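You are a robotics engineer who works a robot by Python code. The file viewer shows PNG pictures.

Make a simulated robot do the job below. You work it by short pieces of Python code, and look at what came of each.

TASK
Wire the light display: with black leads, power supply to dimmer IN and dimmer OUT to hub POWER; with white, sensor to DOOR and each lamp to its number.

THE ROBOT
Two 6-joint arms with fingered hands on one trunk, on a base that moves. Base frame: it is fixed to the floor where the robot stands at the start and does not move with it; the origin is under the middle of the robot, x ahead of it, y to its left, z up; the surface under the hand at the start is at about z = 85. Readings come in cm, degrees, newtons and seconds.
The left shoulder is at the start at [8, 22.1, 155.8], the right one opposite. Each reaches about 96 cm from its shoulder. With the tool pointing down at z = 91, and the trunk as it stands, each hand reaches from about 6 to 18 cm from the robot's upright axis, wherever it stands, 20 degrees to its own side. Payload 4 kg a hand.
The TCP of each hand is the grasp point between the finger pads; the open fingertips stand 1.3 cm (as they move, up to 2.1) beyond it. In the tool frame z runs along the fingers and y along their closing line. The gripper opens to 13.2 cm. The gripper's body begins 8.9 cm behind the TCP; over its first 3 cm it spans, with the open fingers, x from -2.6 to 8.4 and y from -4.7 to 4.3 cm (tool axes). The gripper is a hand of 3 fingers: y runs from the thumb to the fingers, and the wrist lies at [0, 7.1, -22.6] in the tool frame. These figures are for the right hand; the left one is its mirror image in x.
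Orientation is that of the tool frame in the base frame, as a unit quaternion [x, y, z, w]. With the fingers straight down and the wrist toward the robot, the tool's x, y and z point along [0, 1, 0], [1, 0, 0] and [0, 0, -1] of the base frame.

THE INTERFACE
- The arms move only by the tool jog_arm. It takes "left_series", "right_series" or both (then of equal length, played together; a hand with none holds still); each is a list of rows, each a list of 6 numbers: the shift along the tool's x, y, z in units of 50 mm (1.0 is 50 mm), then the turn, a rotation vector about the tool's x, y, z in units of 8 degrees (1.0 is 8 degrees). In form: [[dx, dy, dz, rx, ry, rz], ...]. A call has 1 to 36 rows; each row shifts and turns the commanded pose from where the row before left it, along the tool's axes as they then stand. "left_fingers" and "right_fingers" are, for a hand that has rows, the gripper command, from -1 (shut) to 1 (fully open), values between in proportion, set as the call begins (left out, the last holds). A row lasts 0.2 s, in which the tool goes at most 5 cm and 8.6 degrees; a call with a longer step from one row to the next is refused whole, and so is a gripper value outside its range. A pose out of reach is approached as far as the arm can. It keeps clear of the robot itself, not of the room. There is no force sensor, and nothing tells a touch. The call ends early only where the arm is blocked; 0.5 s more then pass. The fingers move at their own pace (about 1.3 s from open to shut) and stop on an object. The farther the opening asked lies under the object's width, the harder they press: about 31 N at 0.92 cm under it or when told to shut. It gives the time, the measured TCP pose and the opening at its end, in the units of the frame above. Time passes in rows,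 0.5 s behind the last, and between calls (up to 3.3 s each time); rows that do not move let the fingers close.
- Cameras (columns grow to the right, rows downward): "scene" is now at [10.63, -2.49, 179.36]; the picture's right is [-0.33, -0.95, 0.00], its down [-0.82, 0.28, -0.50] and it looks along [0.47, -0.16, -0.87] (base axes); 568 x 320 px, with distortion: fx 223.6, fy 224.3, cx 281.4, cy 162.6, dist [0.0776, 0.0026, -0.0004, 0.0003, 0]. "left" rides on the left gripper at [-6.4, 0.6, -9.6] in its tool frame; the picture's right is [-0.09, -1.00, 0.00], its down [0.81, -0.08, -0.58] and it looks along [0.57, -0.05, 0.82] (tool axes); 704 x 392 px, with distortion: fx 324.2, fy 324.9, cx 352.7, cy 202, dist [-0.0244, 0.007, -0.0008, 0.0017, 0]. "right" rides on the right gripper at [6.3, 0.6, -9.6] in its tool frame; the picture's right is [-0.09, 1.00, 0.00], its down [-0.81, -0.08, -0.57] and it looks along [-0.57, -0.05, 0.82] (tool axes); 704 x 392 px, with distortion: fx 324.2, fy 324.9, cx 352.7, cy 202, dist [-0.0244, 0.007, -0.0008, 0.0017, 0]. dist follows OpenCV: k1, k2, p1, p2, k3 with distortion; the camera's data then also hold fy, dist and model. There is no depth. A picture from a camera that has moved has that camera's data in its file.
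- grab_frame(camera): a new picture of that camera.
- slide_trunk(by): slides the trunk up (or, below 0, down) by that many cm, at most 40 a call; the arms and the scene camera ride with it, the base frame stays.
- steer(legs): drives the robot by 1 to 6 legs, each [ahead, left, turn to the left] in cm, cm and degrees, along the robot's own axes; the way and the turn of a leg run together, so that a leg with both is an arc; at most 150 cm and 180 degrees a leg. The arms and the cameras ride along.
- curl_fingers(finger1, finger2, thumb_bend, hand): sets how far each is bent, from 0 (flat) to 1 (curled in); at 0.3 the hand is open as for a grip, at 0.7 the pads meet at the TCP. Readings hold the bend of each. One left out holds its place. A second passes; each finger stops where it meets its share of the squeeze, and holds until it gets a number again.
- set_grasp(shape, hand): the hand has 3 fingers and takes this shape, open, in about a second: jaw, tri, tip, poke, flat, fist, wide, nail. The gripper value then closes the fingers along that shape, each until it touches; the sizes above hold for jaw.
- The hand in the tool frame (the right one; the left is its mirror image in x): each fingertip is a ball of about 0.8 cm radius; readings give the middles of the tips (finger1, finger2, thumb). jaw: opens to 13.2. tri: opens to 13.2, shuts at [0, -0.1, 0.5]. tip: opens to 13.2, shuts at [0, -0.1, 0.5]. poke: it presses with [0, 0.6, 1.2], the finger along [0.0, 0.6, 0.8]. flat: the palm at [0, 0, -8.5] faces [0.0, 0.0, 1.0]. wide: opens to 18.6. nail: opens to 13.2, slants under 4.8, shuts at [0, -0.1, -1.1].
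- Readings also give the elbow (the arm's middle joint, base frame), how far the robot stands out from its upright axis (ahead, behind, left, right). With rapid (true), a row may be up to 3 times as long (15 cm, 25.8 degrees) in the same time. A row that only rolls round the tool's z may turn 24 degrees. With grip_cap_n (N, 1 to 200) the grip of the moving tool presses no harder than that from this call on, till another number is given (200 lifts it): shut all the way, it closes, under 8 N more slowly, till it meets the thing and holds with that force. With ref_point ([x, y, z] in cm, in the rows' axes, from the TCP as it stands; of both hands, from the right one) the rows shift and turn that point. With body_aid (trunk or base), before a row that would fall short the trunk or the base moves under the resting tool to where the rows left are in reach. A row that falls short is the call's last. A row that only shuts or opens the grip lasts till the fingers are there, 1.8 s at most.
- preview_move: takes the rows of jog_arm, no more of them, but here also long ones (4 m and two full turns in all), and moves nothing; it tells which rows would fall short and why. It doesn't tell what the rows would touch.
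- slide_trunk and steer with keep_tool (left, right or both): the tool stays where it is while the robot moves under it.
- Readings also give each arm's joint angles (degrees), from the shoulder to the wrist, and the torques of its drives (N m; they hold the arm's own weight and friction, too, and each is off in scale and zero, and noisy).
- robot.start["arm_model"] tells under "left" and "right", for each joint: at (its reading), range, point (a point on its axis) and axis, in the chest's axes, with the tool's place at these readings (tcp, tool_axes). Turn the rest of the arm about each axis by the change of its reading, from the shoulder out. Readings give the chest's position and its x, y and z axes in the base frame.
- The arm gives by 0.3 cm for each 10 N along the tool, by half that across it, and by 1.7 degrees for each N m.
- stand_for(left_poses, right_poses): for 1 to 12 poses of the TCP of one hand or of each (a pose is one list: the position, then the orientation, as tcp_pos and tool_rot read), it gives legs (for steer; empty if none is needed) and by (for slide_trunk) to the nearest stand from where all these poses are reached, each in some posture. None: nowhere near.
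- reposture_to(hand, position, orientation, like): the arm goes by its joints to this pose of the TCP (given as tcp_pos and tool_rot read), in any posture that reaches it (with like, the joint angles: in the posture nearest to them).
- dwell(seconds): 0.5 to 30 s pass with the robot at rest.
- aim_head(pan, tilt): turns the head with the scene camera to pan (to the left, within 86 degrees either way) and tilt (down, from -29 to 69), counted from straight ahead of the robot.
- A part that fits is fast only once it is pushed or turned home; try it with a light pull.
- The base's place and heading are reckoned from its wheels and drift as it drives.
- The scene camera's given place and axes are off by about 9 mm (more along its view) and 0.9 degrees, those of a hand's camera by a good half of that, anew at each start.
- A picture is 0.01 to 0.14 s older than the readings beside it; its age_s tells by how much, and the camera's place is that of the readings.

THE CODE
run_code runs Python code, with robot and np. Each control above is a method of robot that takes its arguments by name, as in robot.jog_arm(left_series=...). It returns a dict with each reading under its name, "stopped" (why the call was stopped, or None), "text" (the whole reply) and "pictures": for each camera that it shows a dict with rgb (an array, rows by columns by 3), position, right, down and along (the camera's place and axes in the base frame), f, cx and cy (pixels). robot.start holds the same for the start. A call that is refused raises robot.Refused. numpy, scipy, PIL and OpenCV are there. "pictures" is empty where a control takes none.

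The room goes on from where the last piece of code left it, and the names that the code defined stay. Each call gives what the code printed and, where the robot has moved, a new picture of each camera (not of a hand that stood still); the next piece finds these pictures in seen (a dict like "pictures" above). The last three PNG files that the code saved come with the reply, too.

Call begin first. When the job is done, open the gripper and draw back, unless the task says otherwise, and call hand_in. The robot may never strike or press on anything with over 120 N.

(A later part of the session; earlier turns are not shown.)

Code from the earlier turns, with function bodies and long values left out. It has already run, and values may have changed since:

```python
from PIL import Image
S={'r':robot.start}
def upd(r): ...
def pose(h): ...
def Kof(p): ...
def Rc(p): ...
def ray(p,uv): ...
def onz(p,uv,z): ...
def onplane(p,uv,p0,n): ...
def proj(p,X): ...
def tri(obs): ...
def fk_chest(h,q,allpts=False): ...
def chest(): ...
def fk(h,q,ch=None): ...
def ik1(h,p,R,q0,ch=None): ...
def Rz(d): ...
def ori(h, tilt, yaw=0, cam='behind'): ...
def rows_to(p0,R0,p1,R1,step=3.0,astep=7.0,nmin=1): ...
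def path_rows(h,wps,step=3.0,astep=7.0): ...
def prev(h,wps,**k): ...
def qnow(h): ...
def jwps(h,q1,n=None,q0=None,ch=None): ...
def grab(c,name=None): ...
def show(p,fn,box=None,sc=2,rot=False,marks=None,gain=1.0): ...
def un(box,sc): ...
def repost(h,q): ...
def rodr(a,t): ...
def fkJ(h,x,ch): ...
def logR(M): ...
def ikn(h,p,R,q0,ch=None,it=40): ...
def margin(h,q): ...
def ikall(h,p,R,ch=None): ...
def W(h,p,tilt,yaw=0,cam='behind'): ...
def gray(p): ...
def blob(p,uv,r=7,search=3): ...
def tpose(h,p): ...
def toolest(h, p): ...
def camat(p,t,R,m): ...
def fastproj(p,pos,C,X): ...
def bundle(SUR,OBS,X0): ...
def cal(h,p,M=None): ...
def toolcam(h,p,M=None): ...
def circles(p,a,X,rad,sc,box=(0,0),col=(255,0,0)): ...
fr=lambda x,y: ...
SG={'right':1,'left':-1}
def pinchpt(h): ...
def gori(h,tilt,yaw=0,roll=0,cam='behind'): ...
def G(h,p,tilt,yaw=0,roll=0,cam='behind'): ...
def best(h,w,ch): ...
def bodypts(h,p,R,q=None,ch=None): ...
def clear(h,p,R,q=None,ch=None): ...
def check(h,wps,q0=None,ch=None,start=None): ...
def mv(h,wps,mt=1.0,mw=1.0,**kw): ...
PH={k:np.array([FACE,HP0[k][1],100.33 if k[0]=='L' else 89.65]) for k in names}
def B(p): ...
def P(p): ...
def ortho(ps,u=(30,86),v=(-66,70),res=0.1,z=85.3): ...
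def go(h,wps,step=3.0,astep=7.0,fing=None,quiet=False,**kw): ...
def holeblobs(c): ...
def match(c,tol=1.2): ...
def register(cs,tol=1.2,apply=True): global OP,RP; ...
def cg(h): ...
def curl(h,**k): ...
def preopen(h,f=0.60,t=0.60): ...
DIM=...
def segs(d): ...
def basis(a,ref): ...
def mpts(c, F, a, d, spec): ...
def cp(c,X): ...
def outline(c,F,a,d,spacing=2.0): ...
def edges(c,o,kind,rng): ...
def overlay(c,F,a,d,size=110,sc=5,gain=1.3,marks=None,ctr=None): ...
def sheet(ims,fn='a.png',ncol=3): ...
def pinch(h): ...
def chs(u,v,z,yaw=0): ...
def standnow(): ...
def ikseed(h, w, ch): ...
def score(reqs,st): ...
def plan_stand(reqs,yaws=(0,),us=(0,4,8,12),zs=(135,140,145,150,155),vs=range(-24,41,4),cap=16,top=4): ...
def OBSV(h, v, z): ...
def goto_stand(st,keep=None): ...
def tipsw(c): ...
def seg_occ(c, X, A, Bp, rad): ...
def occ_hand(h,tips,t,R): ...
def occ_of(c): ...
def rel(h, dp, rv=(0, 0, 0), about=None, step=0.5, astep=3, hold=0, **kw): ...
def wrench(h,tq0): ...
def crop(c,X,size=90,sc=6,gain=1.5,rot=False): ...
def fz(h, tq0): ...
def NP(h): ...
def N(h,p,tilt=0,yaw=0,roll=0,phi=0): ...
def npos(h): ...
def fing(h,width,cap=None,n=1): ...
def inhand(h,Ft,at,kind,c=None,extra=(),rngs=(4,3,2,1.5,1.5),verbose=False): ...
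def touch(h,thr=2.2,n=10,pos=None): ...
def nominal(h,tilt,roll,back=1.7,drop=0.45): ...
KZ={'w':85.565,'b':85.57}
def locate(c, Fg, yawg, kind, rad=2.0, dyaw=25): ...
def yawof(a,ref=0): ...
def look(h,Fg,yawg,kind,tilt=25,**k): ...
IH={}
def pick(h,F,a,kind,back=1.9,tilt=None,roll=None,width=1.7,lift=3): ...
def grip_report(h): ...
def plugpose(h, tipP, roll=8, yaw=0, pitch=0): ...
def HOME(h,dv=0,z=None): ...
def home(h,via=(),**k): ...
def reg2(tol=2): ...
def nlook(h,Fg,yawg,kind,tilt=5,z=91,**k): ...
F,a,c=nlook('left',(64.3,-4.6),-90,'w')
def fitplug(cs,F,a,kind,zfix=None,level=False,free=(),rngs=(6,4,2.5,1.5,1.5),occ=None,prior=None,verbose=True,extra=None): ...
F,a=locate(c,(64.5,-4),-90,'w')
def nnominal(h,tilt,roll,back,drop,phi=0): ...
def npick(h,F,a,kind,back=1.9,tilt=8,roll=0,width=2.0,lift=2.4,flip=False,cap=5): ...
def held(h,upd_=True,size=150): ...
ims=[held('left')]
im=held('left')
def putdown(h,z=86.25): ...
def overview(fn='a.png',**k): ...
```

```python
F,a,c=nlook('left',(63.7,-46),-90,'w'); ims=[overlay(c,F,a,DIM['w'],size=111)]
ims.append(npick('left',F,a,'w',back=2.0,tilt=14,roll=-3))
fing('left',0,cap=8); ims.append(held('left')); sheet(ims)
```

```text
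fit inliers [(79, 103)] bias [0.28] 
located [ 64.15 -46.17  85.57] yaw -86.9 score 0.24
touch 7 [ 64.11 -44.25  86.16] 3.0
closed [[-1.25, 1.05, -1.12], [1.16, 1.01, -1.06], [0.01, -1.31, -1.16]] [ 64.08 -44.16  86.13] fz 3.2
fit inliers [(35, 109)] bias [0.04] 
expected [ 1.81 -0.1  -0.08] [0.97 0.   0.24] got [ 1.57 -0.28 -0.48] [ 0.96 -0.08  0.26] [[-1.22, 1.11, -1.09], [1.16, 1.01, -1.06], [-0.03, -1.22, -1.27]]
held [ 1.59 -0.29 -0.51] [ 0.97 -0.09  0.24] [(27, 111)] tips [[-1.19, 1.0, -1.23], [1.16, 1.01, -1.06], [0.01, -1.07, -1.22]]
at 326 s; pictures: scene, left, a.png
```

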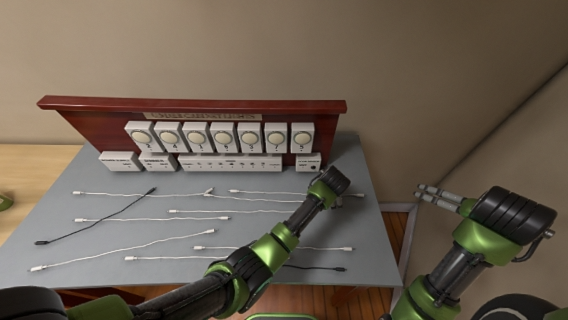

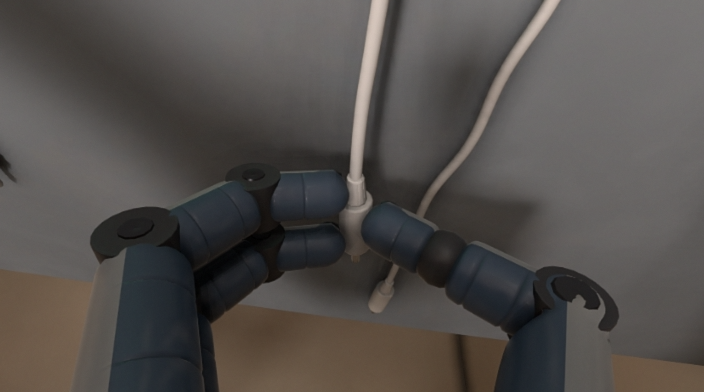

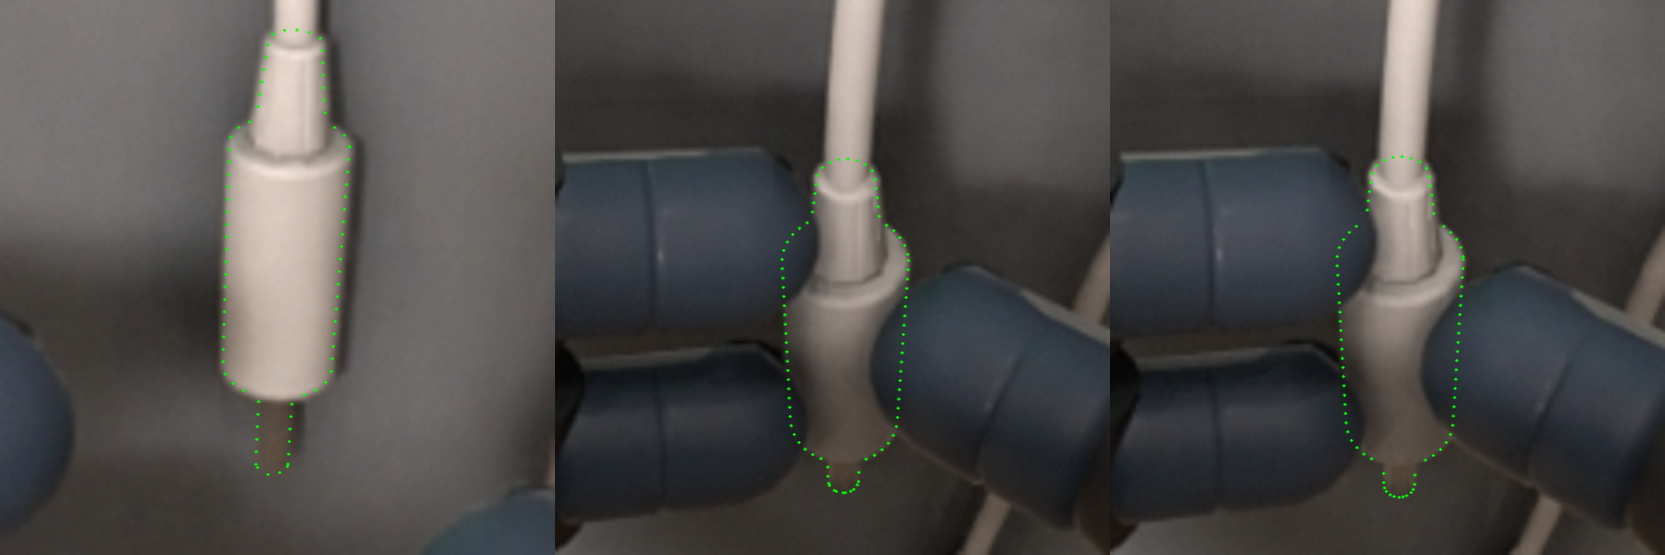

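```python
mv('left',[N('left',(62.5,-51,88.3),14,-88,-3)],step=1.5); putdown('left',86.35); home('left'); home('right')
goto_stand((10,2,140,0)); reg2()
F,a,c=nlook('left',(68.8,3.3),-90,'w'); sheet([overlay(c,F,a,DIM['w'],size=111)])
```

```text
left pinch at [ 62.4  -50.78  86.58] err [-0.01  0.02 -0.06] ang 0.2 q [-49, 33, 0, 61, -23, -62, -119]
stand [  9.95   1.74 140.12  -0.08] [52.7, 29.0, 32.7, 32.4]
register [['H7', 'H6', 'H5', 'H4', 'H3', 'H2', 'H1', 'HP', 'L6', 'DO', 'DI', 'L1', 'PS', 'L2'], ['HP', 'H1', 'H2', 'H3', 'H4', 'H5', 'H6', 'H7', 'HD', 'L1', 'S', 'L3', 'L7', 'L5']] d [-0.01 -0.28 -0.05 -0.  ] rms 0.32
fit inliers [(19, 127)] bias [0.04] 
located [68.53  5.3  85.57] yaw -63.4 score 0.08
at 344 s; pictures: scene, right, left, a.png
```

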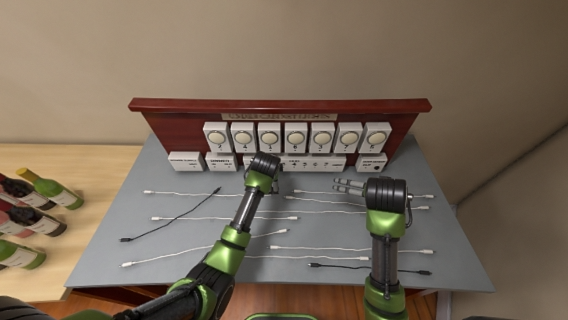

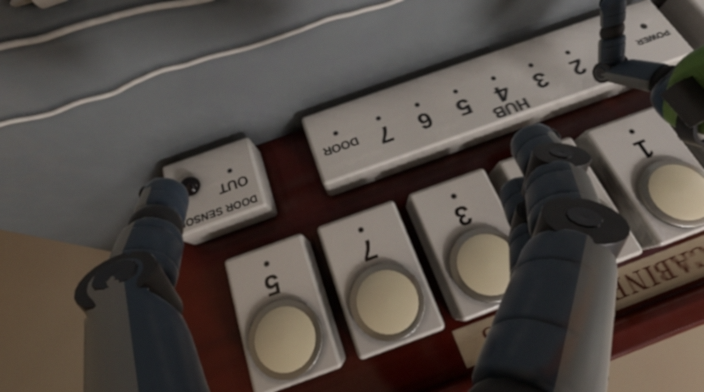

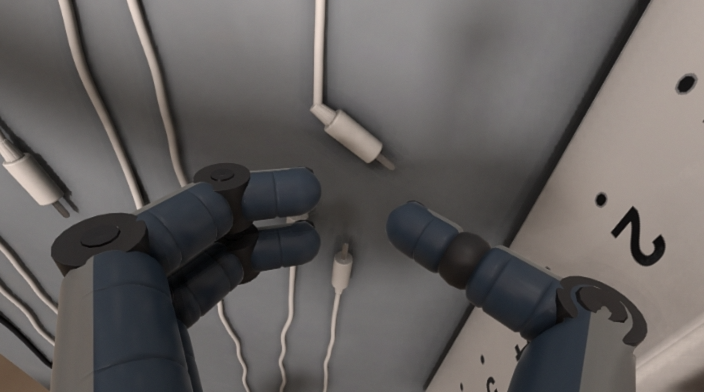

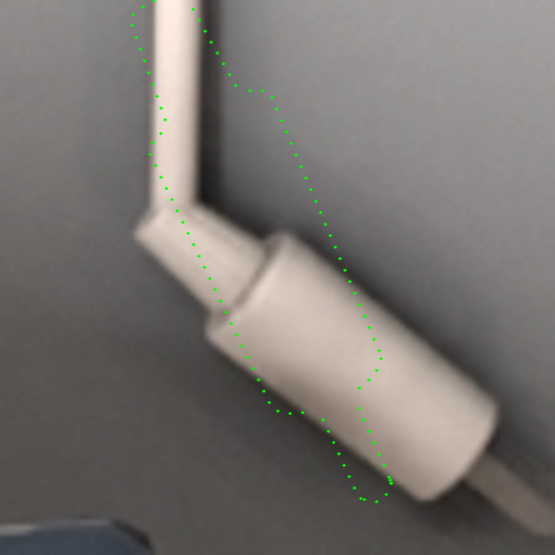

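```python
def click(c,front,rear,kind):
    F0=onz(c,front,KZ[kind])[0];R0=onz(c,rear,KZ[kind])[0]; return locate(c,P(F0),yawof(F0-R0),kind,rad=0.8,dyaw=15)
F,a=click(c,(376,154),(331,120),'w')
F,a,c=nlook('left',P(F),yawof(a),'w',rad=1,dyaw=10); ims=[overlay(c,F,a,DIM['w'],size=111)]
print(check('left',[N('left',P(F-a*1.9)+[0,0,0.5],8,yawof(a))])); sheet(ims)
```

```text
fit inliers [(107, 120)] bias [0.33] 
located [69.81  4.66 85.57] yaw -36.1 score 0.25
fit inliers [(90, 103)] bias [0.16] 
located [69.85  4.92 85.56] yaw -36.1 score 0.25
{'margin': 26.1, 'jump': 4.9, 'err': 0.0, 'minq6': 85, 'table': 0.06, 'wall': 5.71, 'q': array([-26.2,  17.6,   0. ,  81.3, -38.1, -84.7, -98.2])}
at 346 s; pictures: scene, left, a.png
```

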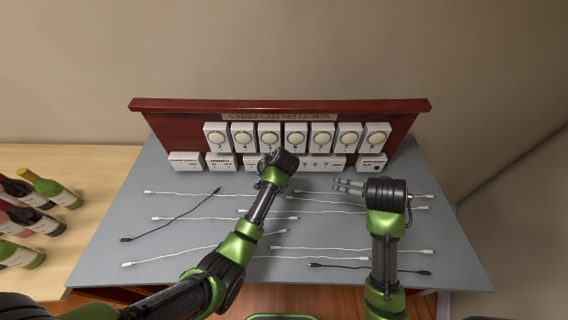

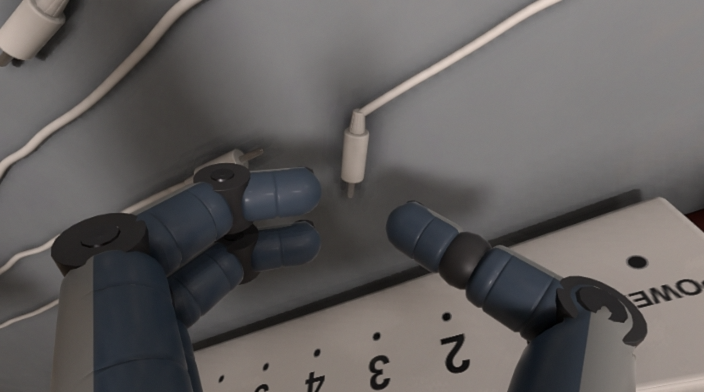

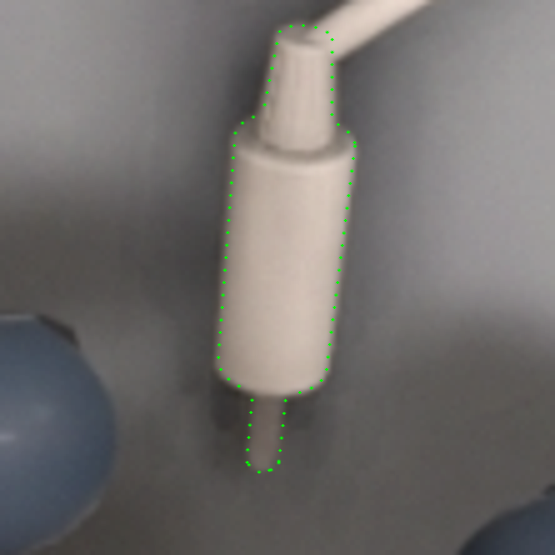

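```python
ims=[npick('left',F,a,'w',back=1.8,tilt=8,roll=1)]
fing('left',0,cap=8)
mv('right',[G('right',(52,-42,108),40,0)],quiet=True)
mv('left',[N('left',(69,0,90.5),8,-70),N('left',(69.5,-17,90.5),8,-80)],step=1.5,astep=4); ims.append(held('left'))
sheet(ims)
```

```text
touch 8 [68.54  6.09 85.92] 4.7
closed [[-1.23, 1.06, -1.06], [1.22, 1.08, -1.04], [-0.01, -1.25, -1.26]] [68.42  5.96 86.01] fz 5.5
fit inliers [(48, 119)] bias [0.02] 
expected [ 1.69 -0.1  -0.44] [ 0.99 -0.    0.14] got [ 1.57 -0.21 -0.82] [ 0.98 -0.06  0.2 ] [[-1.23, 1.06, -1.06], [1.16, 1.14, -1.12], [-0.05, -1.22, -1.17]]
left pinch at [ 69.42 -16.58  89.02] err [-0.02  0.05  0.16] ang 0.4 q [-42, 35, 0, 63, -29, -67, -121]
held [ 1.56 -0.21 -0.78] [ 0.98 -0.07  0.2 ] [(53, 119)] tips [[-1.23, 1.06, -1.06], [1.16, 1.14, -1.12], [-0.05, -1.22, -1.17]]
at 363 s; pictures: scene, right, left, a.png
```

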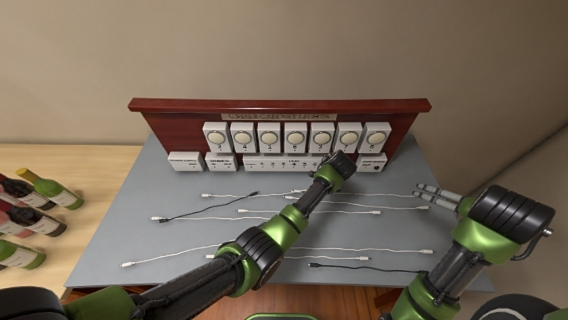

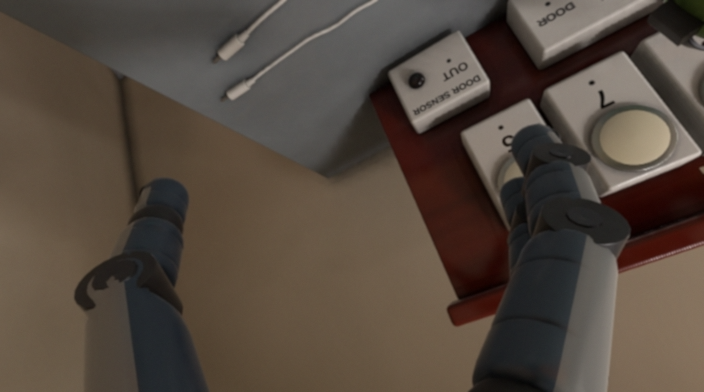

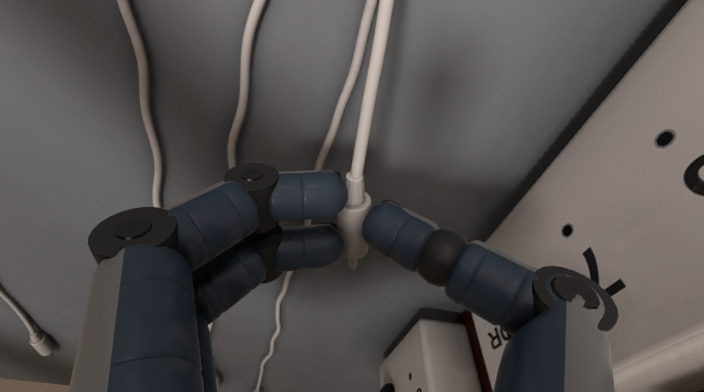

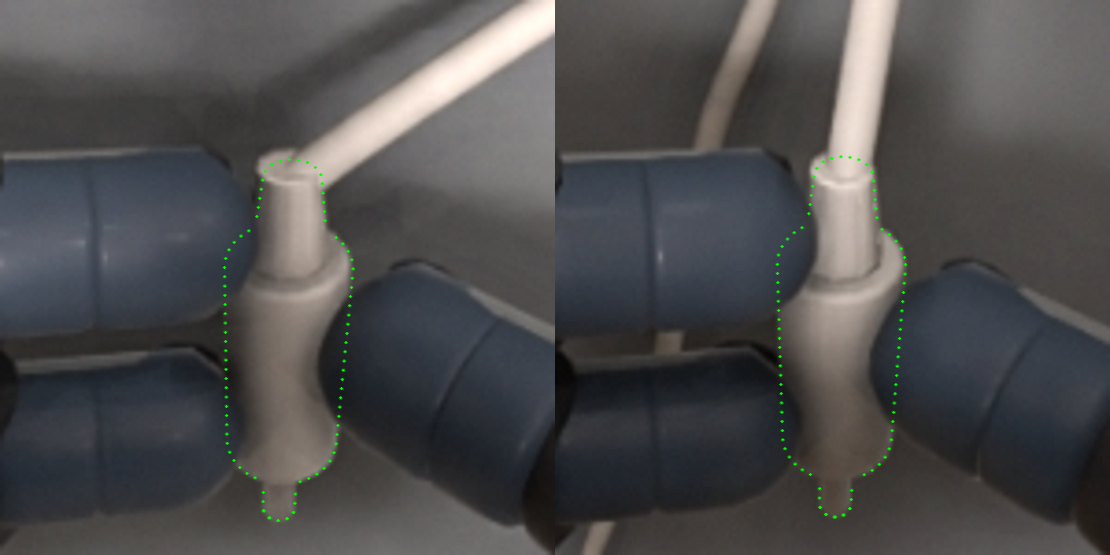

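```python
p=overview(u=(36,84),v=(-20,66),res=0.06)
```

```text
at 363 s; pictures: a.png
```

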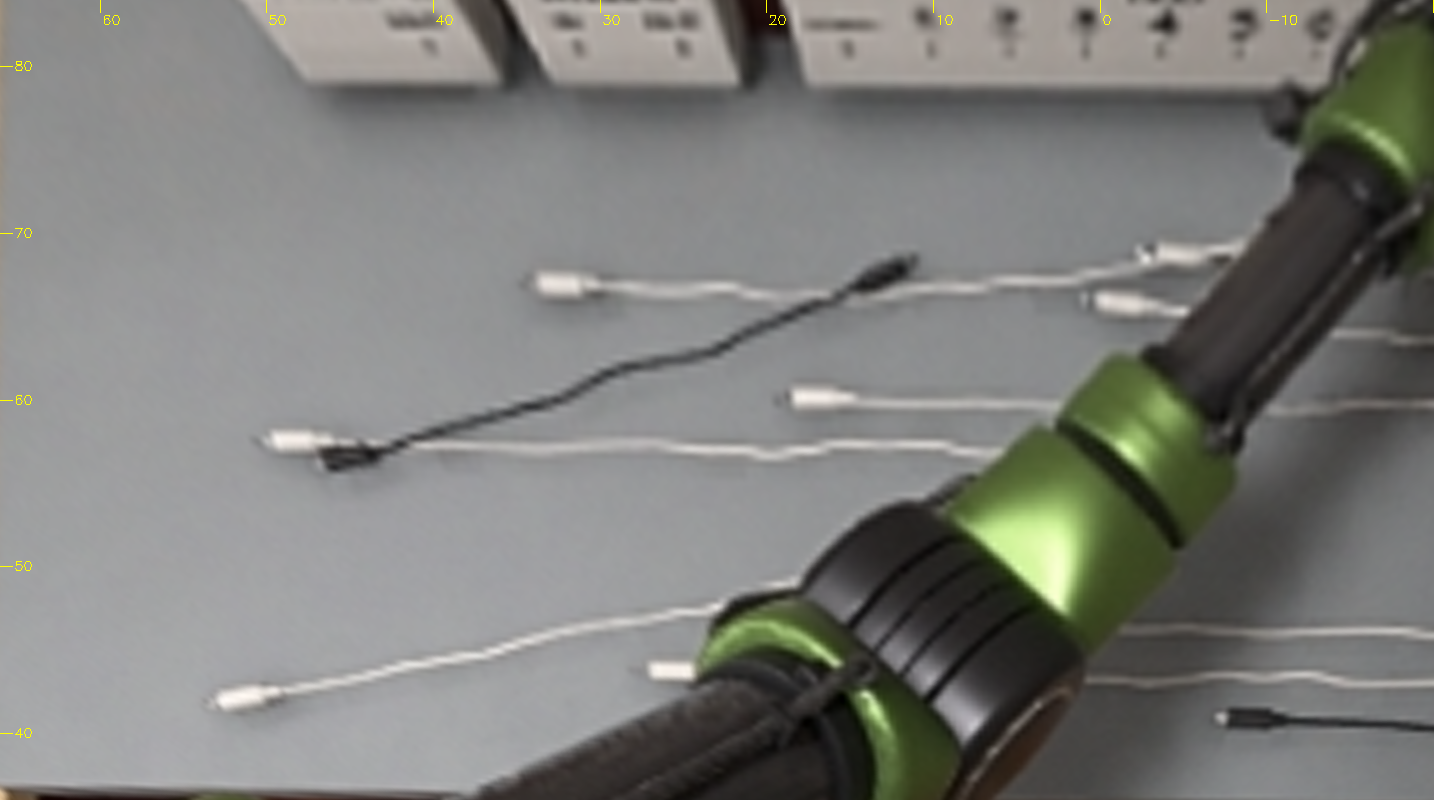

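```python
mv('left',[N('left',(71.8,-18,88.5),8,-30)],step=1.5,astep=4); putdown('left',86.2)
mv('left',[N('left',(66,0,95),8,-50)],quiet=True)
F,a,c=nlook('left',(68.3,11.8),-65,'b'); ims=[overlay(c,F,a,DIM['b'],size=111,gain=2)]; sheet(ims)
```

```text
Traceback (most recent call last):
  File "code61", line 2, in <module>
    mv('left',[N('left',(71.8,-18,88.5),8,-30)],step=1.5,astep=4); putdown('left',86.2)
    ~~^^^^^^^^^^^^^^^^^^^^^^^^^^^^^^^^^^^^^^^^^^^^^^^^^^^^^^^^^^^
  File "code24", line 32, in mv
    if c['margin']<1 or c['err']>0.1 or c['jump']>35 or c['table']<mt or c['wall']<mw: raise RuntimeError('path check failed %s'%c)
                                                                                       ^^^^^^^^^^^^^^^^^^^^^^^^^^^^^^^^^^^^^^^^^^^^
RuntimeError: path check failed {'margin': -14.3, 'jump': 21.3, 'err': 1.9, 'minq6': 69, 'table': 2.47, 'wall': 2.31, 'q': array([-43.9,  61.7,   0. ,   7.7, -41.1, -77.1, -60.9])}
at 363 s; pictures: none, as the robot has not moved
```

```python
goto_stand((11,-10,140,0),keep='left'); print(npos('left'))
mv('left',[N('left',(71.8,-18,88.5),8,-30)],step=1.5,astep=4); putdown('left',86.2)
mv('left',[N('left',(66,0,95),8,-50)],quiet=True); register([cg('left')])
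F,a,c=nlook('left',(68.3,11.8),-65,'b'); ims=[overlay(c,F,a,DIM['b'],size=111,gain=2)]; sheet(ims)
```

```text
stand [ 10.96  -9.58 140.02   0.  ] [65.9, 29.0, 31.9, 52.2]
[ 69.44 -16.44  90.66]
left pinch at [ 71.5  -17.83  86.84] err [ 0.02 -0.02 -0.02] ang 0.4 q [-37, 34, 0, 60, -41, -91, -82]
register [['H1', 'H2', 'H3', 'H5', 'H6', 'H7', 'HD', 'S']] d [-0.06  0.03 -0.16 -0.02] rms 0.13
fit inliers [(88, 101)] bias [0.06] 
located [68.16 12.43 85.57] yaw -59.7 score 0.25
at 377 s; pictures: scene, right, left, a.png
```

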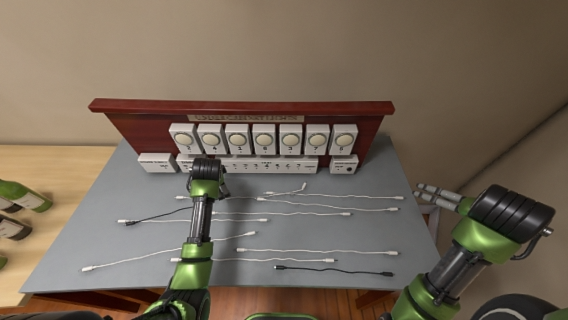

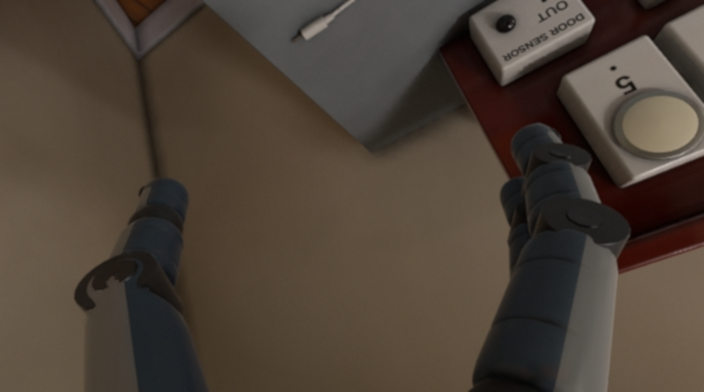

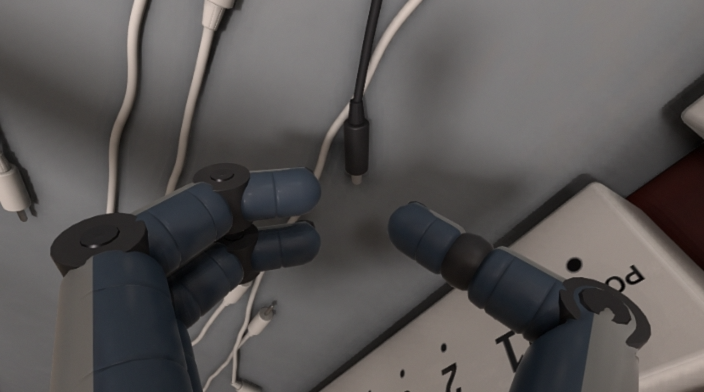

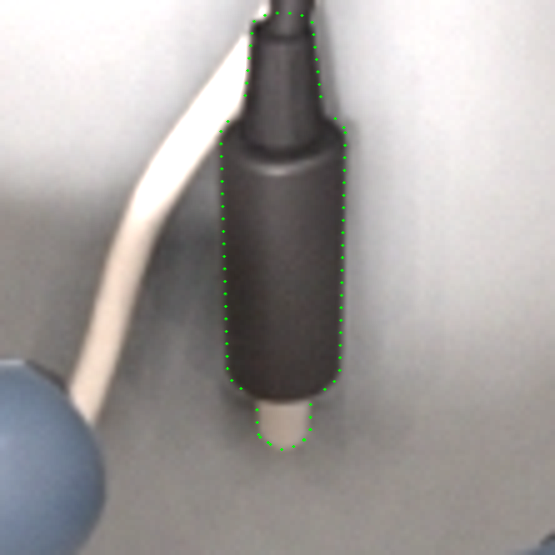

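```python
X=P(onz(c,[(322,160),(295,215),(260,278)],85.19)); print(X)
q=X[1]+(X[2]-X[1])*0.15; print(q)
mv('left',[N('left',(q[0],q[1],88),0,-88,2)],quiet=True); rel('left',(0,0,86.5-npos('left')[2]),step=0.7); touch('left',pos=npos)
fing('left',0,cap=4); print(S['r']['left_fingertips']); rel('left',(0,0,0.15)); rel('left',(-3.2,0,0),step=0.5); fing('left',2.3); rel('left',(0,0,5),step=2)
F,a,c=nlook('left',(68.1,12.4),-60,'b'); ims=[overlay(c,F,a,DIM['b'],size=111,gain=2)]; sheet(ims)
```

```text
[[66.53 11.74 85.19]
 [66.84  7.56 85.19]
 [67.06  0.74 85.19]]
[66.87  6.53 85.19]
touch 5 [67.16  6.49 85.83] 2.6
[[-1.24, 1.02, -1.05], [1.19, 1.03, -1.14], [-0.04, -1.09, -1.28]]
fit inliers [(87, 99)] bias [0.14] 
located [68.68 12.69 85.57] yaw -52.0 score 0.25
at 391 s; pictures: scene, left, a.png
```

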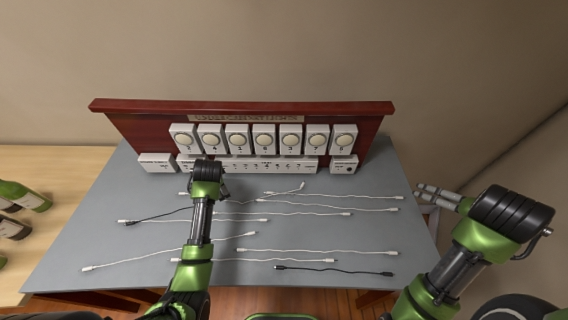

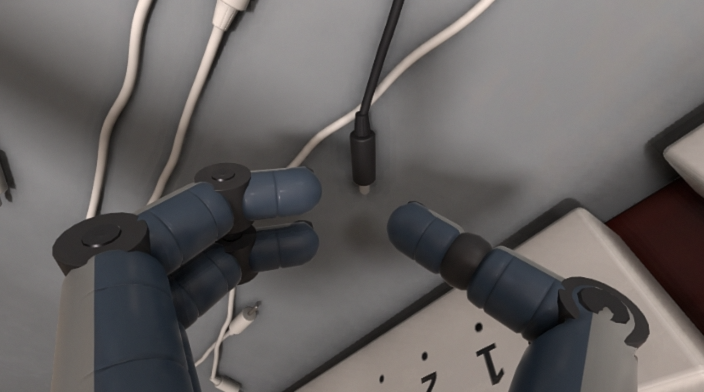

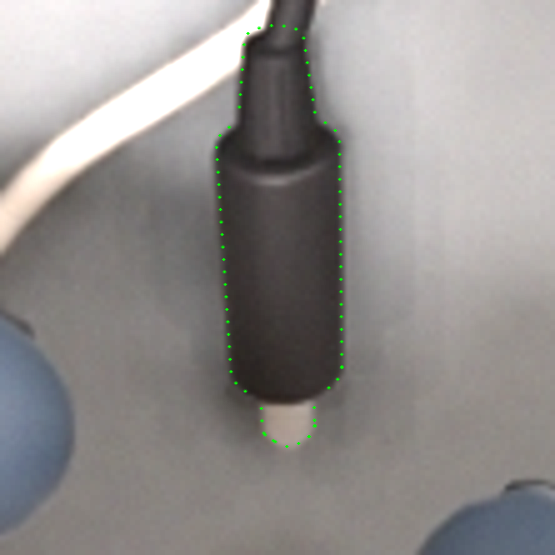

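```python
ims=[npick('left',F,a,'b',back=1.2,tilt=-3,roll=1,width=1.8,lift=4)]
sheet(ims)
```

```text
touch 5 [68.04 13.67 86.04] 2.6
closed [[-1.27, 1.34, -1.09], [1.16, 1.16, -0.96], [-0.04, -1.11, -1.28]] [68.03 13.56 85.97] fz 3.6
fit inliers [(70, 135)] bias [0.06] 
expected [ 1.1  -0.1  -0.78] [ 1.   -0.   -0.05] got [ 1.14 -0.13 -0.76] [ 1.   -0.07 -0.01] [[-1.16, 1.26, -1.07], [1.16, 1.16, -0.96], [-0.04, -1.11, -1.28]]
at 398 s; pictures: scene, left, a.png
```

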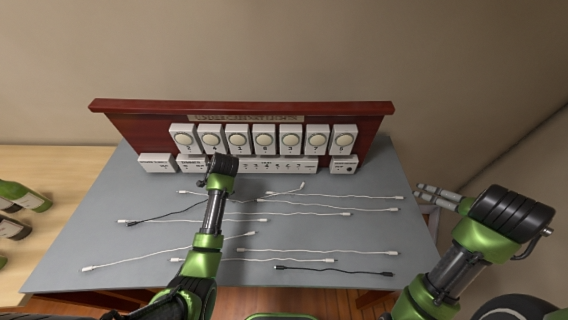

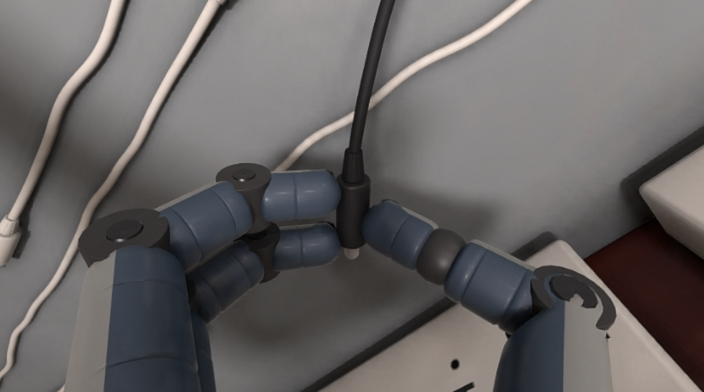

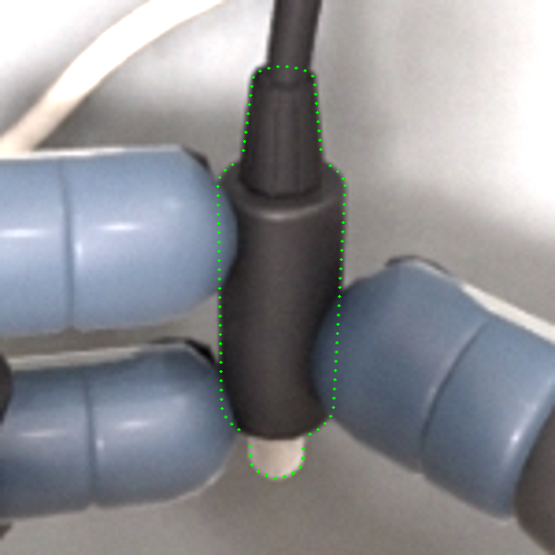

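```python
fing('left',0,cap=8)
mv('left',[N('left',(65,14,94),0,-60),N('left',(53.5,15,92),0,-70),N('left',(53.6,12,88),0,-80)],step=1.5,astep=4); putdown('left',86.1)
mv('left',[N('left',(64,-8,95),5,-45)],quiet=True)
F,a,c=nlook('left',(73.3,-18.8),-30,'w'); ims=[overlay(c,F,a,DIM['w'],size=111)]; sheet(ims,'b.png'); overview()
```

```text
left pinch at [53.55 12.83 86.45] err [0.05 0.24 0.02] ang 0.5 q [-3, -15, 0, 122, -9, -68, -166]
Traceback (most recent call last):
  File "code65", line 5, in <module>
    F,a,c=nlook('left',(73.3,-18.8),-30,'w'); ims=[overlay(c,F,a,DIM['w'],size=111)]; sheet(ims,'b.png'); overview()
          ~~~~~^^^^^^^^^^^^^^^^^^^^^^^^^^^^^
  File "code51", line 7, in nlook
    mv(h,[(w[0]+[0,0,4],w[1]),w] if np.linalg.norm(pose(h)[0][:2]-w[0][:2])>6 else [w],fing=-1+2.3/6.6,quiet=True,grip_cap_n=30); c=cg(h); F,a=locate(c,Fg,yawg,kind,**k)
    ~~^^^^^^^^^^^^^^^^^^^^^^^^^^^^^^^^^^^^^^^^^^^^^^^^^^^^^^^^^^^^^^^^^^^^^^^^^^^^^^^^^^^^^^^^^^^^^^^^^^^^^^^^^^^^^^^^^^^^^^^^^^
  File "code24", line 32, in mv
    if c['margin']<1 or c['err']>0.1 or c['jump']>35 or c['table']<mt or c['wall']<mw: raise RuntimeError('path check failed %s'%c)
                                                                                       ^^^^^^^^^^^^^^^^^^^^^^^^^^^^^^^^^^^^^^^^^^^^
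RuntimeError: path check failed {'margin': 14.7, 'jump': 8.3, 'err': 0.0, 'minq6': 95, 'table': 5.08, 'wall': 0.74, 'q': array([-36.5,  36.4,   0. ,  59.9, -40.4, -95.2, -85.9])}
at 409 s; pictures: scene, left
```

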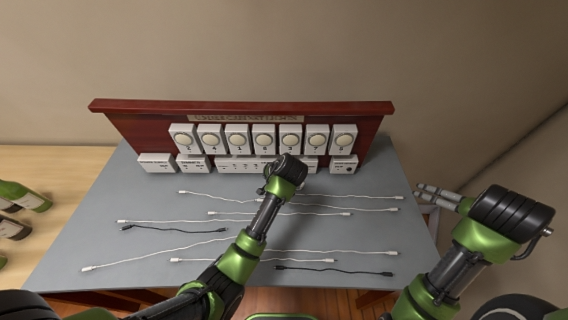

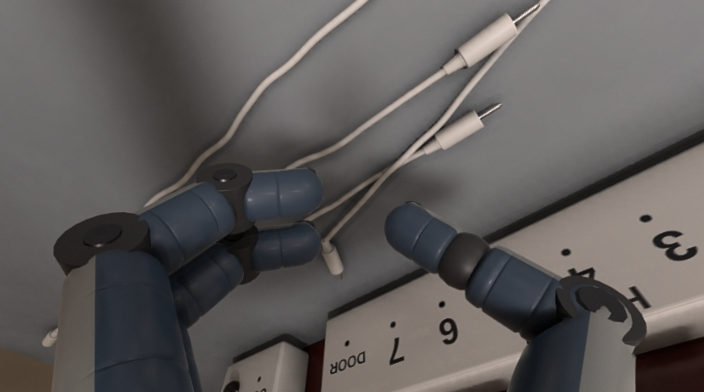

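```python
F,a,c=nlook('left',(73.0,-18.8),-30,'w',tilt=12); ims=[overlay(c,F,a,DIM['w'],size=111)]
ims.append(npick('left',F,a,'w',back=1.8,tilt=10,roll=0)); fing('left',0,cap=8)
mv('left',[N('left',(70,-20,97),20,-45),N('left',(70,-28,104),25,-70)],step=1.5,astep=4); ims.append(held('left')); sheet(ims,'b.png'); overview()
```

```text
fit inliers [(76, 96)] bias [0.26] 
located [ 73.98 -18.18  85.57] yaw -26.2 score 0.25
touch 8 [ 72.33 -17.47  86.  ] 2.4
closed [[-1.17, 1.24, -1.0], [1.19, 1.12, -1.0], [-0.02, -1.17, -1.07]] [ 72.32 -17.44  86.05] fz 3.9
fit inliers [(49, 114)] bias [0.05] 
expected [ 1.71 -0.1  -0.33] [0.99 0.   0.17] got [ 1.36 -0.14 -0.61] [ 0.97 -0.02  0.26] [[-1.21, 1.17, -1.08], [1.22, 1.08, -1.15], [-0.05, -1.19, -1.23]]
left pinch at [ 69.97 -28.02 102.09] err [-0.07  0.1  -0.23] ang 0.2 q [-40, 30, 0, 90, -24, -80, -115]
held [ 1.55 -0.16 -0.28] [ 0.97 -0.02  0.26] [(26, 110)] tips [[-1.21, 1.17, -1.08], [1.1, 1.08, -1.07], [-0.04, -1.17, -1.09]]
at 424 s; pictures: scene, left, b.png, a.png
```

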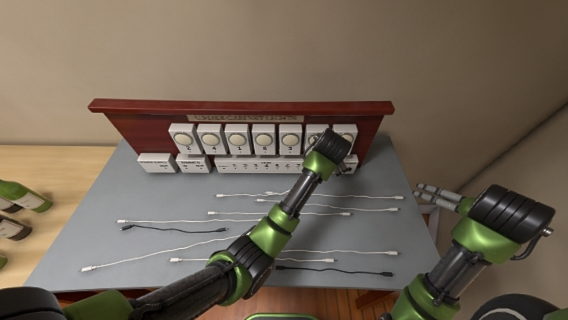

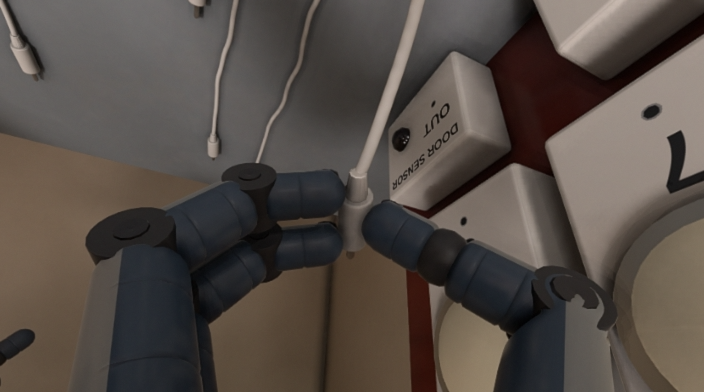

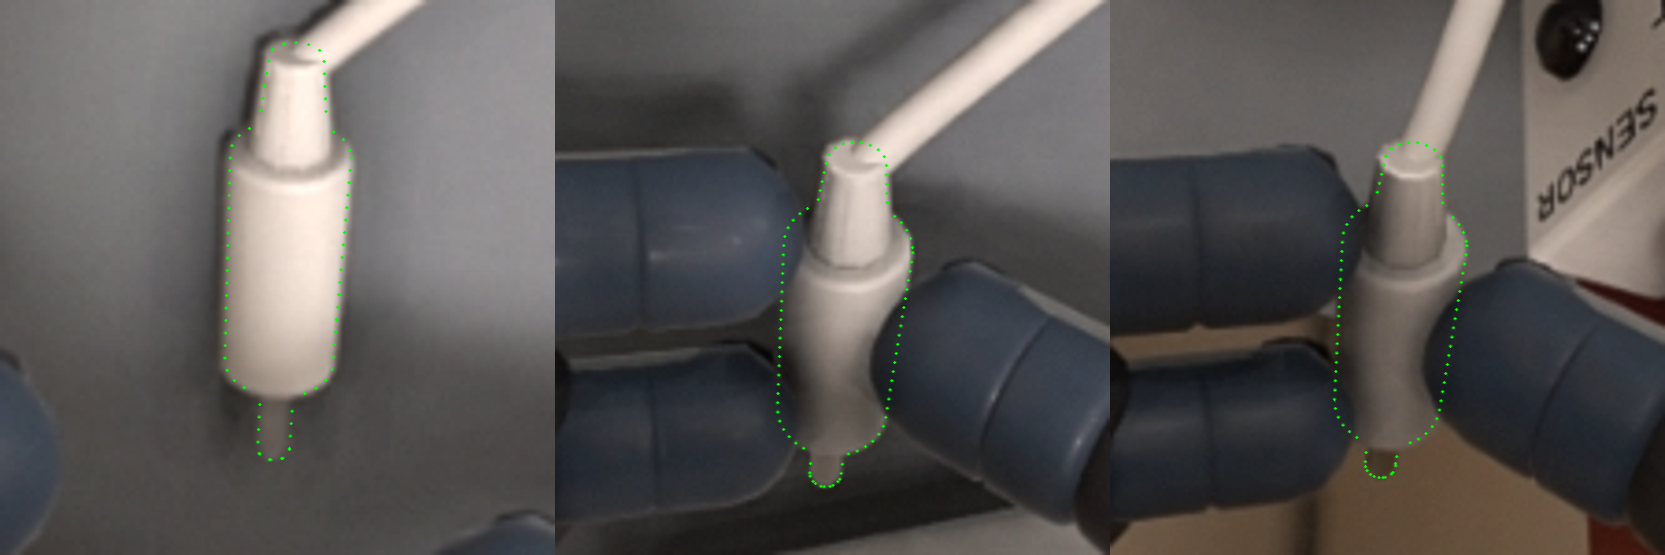

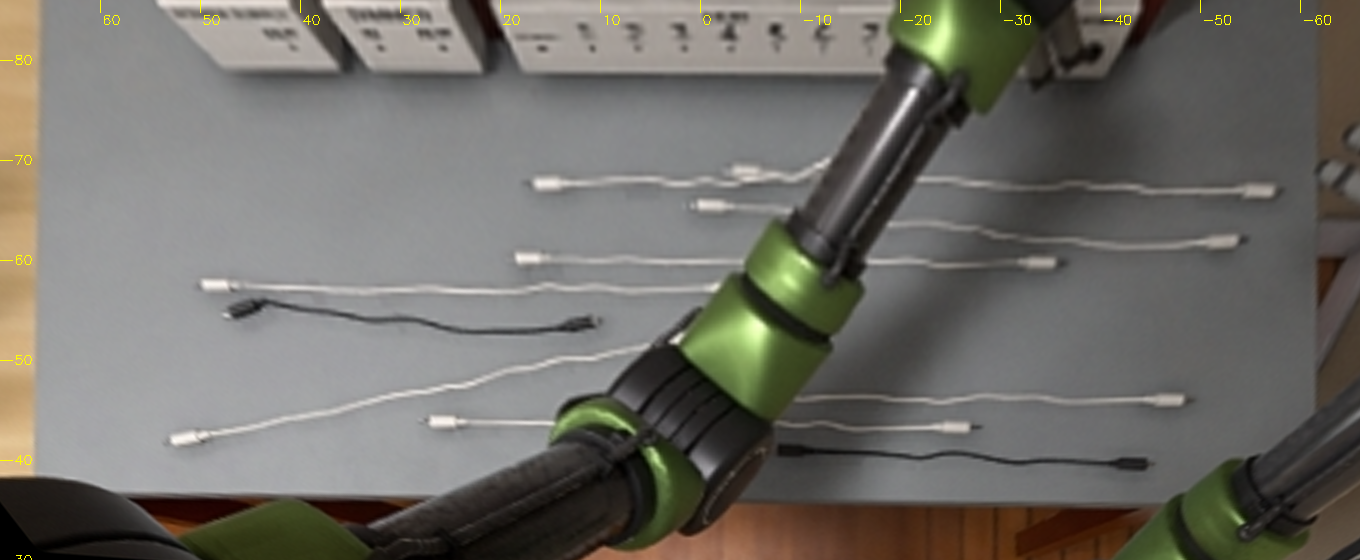

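```python
upd(robot.steer(legs=[[0,-8,0]]))
goto_stand((11,-25,140,0),keep='left')
mv('left',[N('left',(70.5,-40,96),15,-55),N('left',(71.8,-42,88.3),10,-50)],step=1.5,astep=4); putdown('left',86.2)
home('left',via=[N('left',(66,-30,97),15,-45)]); home('right'); overview()
```

```text
stand [ 11.09 -24.89 140.14   0.09] [65.5, 29.0, 31.9, 52.2]
left pinch at [ 71.6  -41.9   86.76] err [ 0.01 -0.14  0.11] ang 0.3 q [-42, 39, 0, 51, -40, -77, -89]
left pinch at [ 60.37  -0.9  102.28] err [-0.54  0.04  0.28] ang 0.8 q [0, -5, 0, 137, -27, -100, -84]
at 441 s; pictures: scene, right, left, a.png
```

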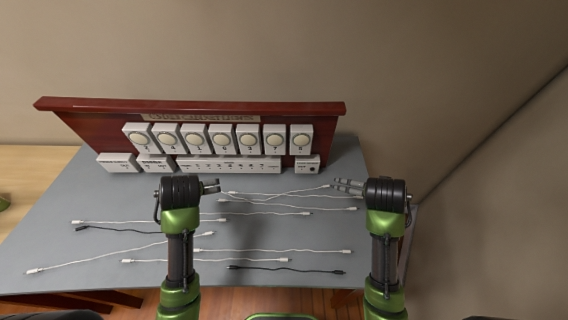

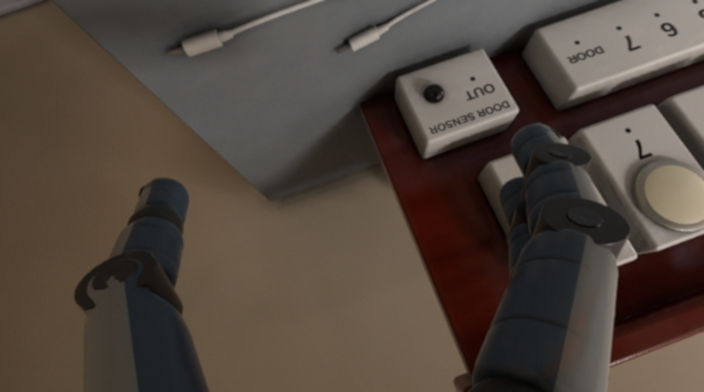

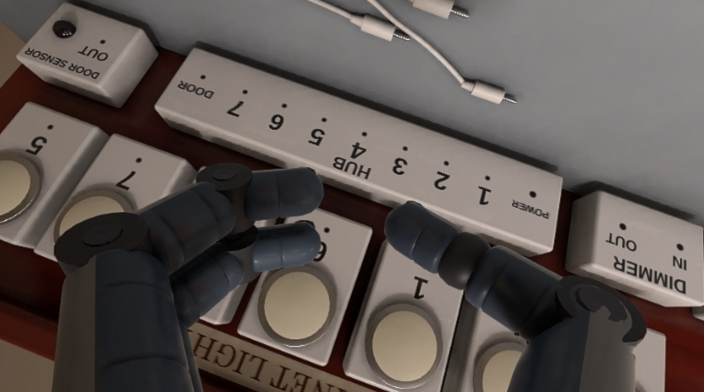

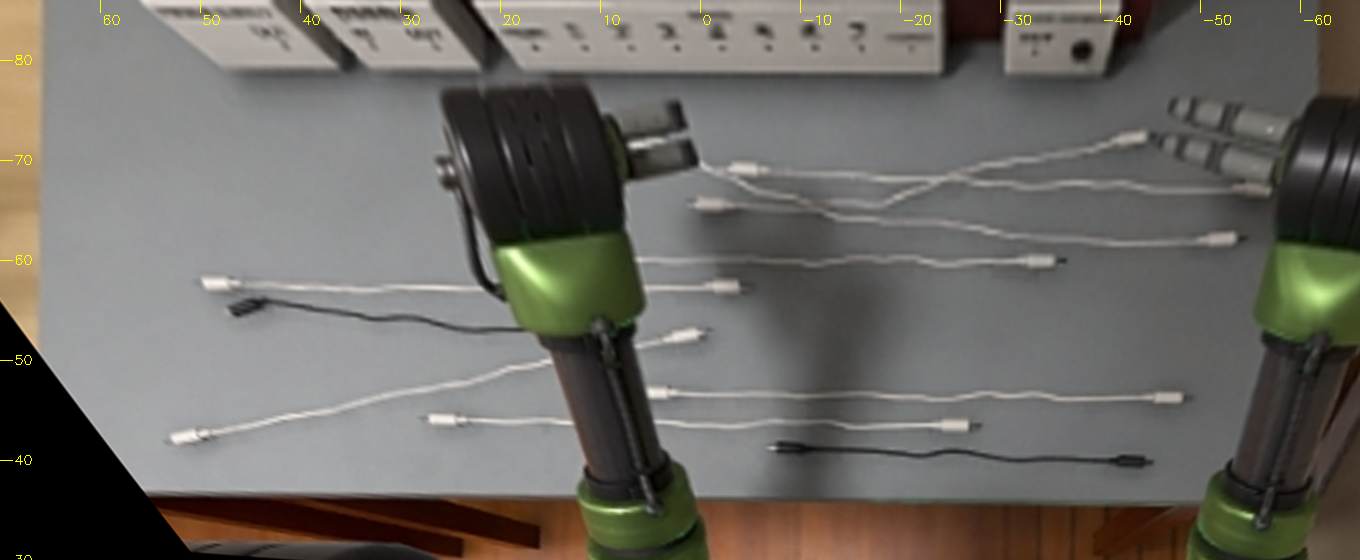

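```python
def OBSV(h,v,z,dv=13.5,u=65): return W(h,(u,v-SG[h]*dv,z+6),42,66*SG[h])
def ins_reqs(h,k):
    _,v,z=PH[k]; o='left' if h=='right' else 'right'
    return [(h,N(h,(76.3,v,z+0.4),13,0)),(h,N(h,(68,v,z+2),13,0)),(o,OBSV(o,v,z))]
st=plan_stand([('left',N('left',(53.6,13,86),12,-80)),('left',N('left',(53.6,13,92),5,-80))]+ins_reqs('left','PS'))
st2=plan_stand([('left',N('left',(64,22,86),12,-90))]+ins_reqs('left','DI')+ins_reqs('left','PS'))
```

```text
now [ 11.06 -24.82 140.27   0.08] -30 [(20, (12, 0, 140, 0)), (18, (8, 0, 140, 0)), (21, (12, 0, 145, 0)), (19, (8, 0, 145, 0))]
now [ 11.06 -24.82 140.27   0.08] -43 [(16, (12, 16, 155, 0)), (18, (12, 20, 150, 0)), (16, (12, 24, 150, 0)), (15, (12, 16, 150, 0))]
at 441 s; pictures: none, as the robot has not moved
```

```python
goto_stand((11,6,144,0)); reg2()
F,a,c=nlook('left',(53.8,11),-80,'b'); ims=[overlay(c,F,a,DIM['b'],size=111,gain=2)]
ims.append(npick('left',F,a,'b',back=2.1,tilt=13,roll=0,width=2.0,lift=3)); fing('left',0,cap=8); ims.append(held('left'))
sheet(ims)
```

```text
stand [ 10.73   5.61 143.85   0.17] [52.9, 29.0, 32.6, 32.6]
register [['H4', 'H3', 'H2', 'H1', 'HP', 'L6', 'DO', 'DI', 'L1', 'PS', 'L4'], ['H1', 'H2', 'H3', 'H4', 'H5', 'L4', 'H6', 'H7', 'L1', 'HD', 'L6', 'S', 'L3', 'L7', 'L5']] d [-0.38  0.18  0.03  0.31] rms 0.25
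fit inliers [(87, 98)] bias [-0.02] 
located [53.92 10.97 85.57] yaw -78.2 score 0.25
touch 8 [53.39 12.99 86.05] 3.3
closed [[-1.27, 1.19, -1.16], [1.18, 1.17, -0.98], [-0.06, -1.05, -1.13]] [53.38 13.04 86.11] fz 3.9
fit inliers [(36, 104)] bias [0.02] 
expected [ 1.97 -0.1  -0.11] [0.97 0.   0.23] got [ 1.97 -0.16 -0.08] [ 0.97 -0.08  0.23] [[-1.27, 1.19, -1.16], [1.18, 1.17, -0.98], [0.07, -0.97, -1.24]]
held [ 1.97 -0.17 -0.09] [ 0.97 -0.08  0.23] [(36, 104)] tips [[-1.27, 1.19, -1.16], [1.18, 1.17, -0.98], [0.07, -0.97, -1.24]]
at 458 s; pictures: scene, right, left, a.png
```

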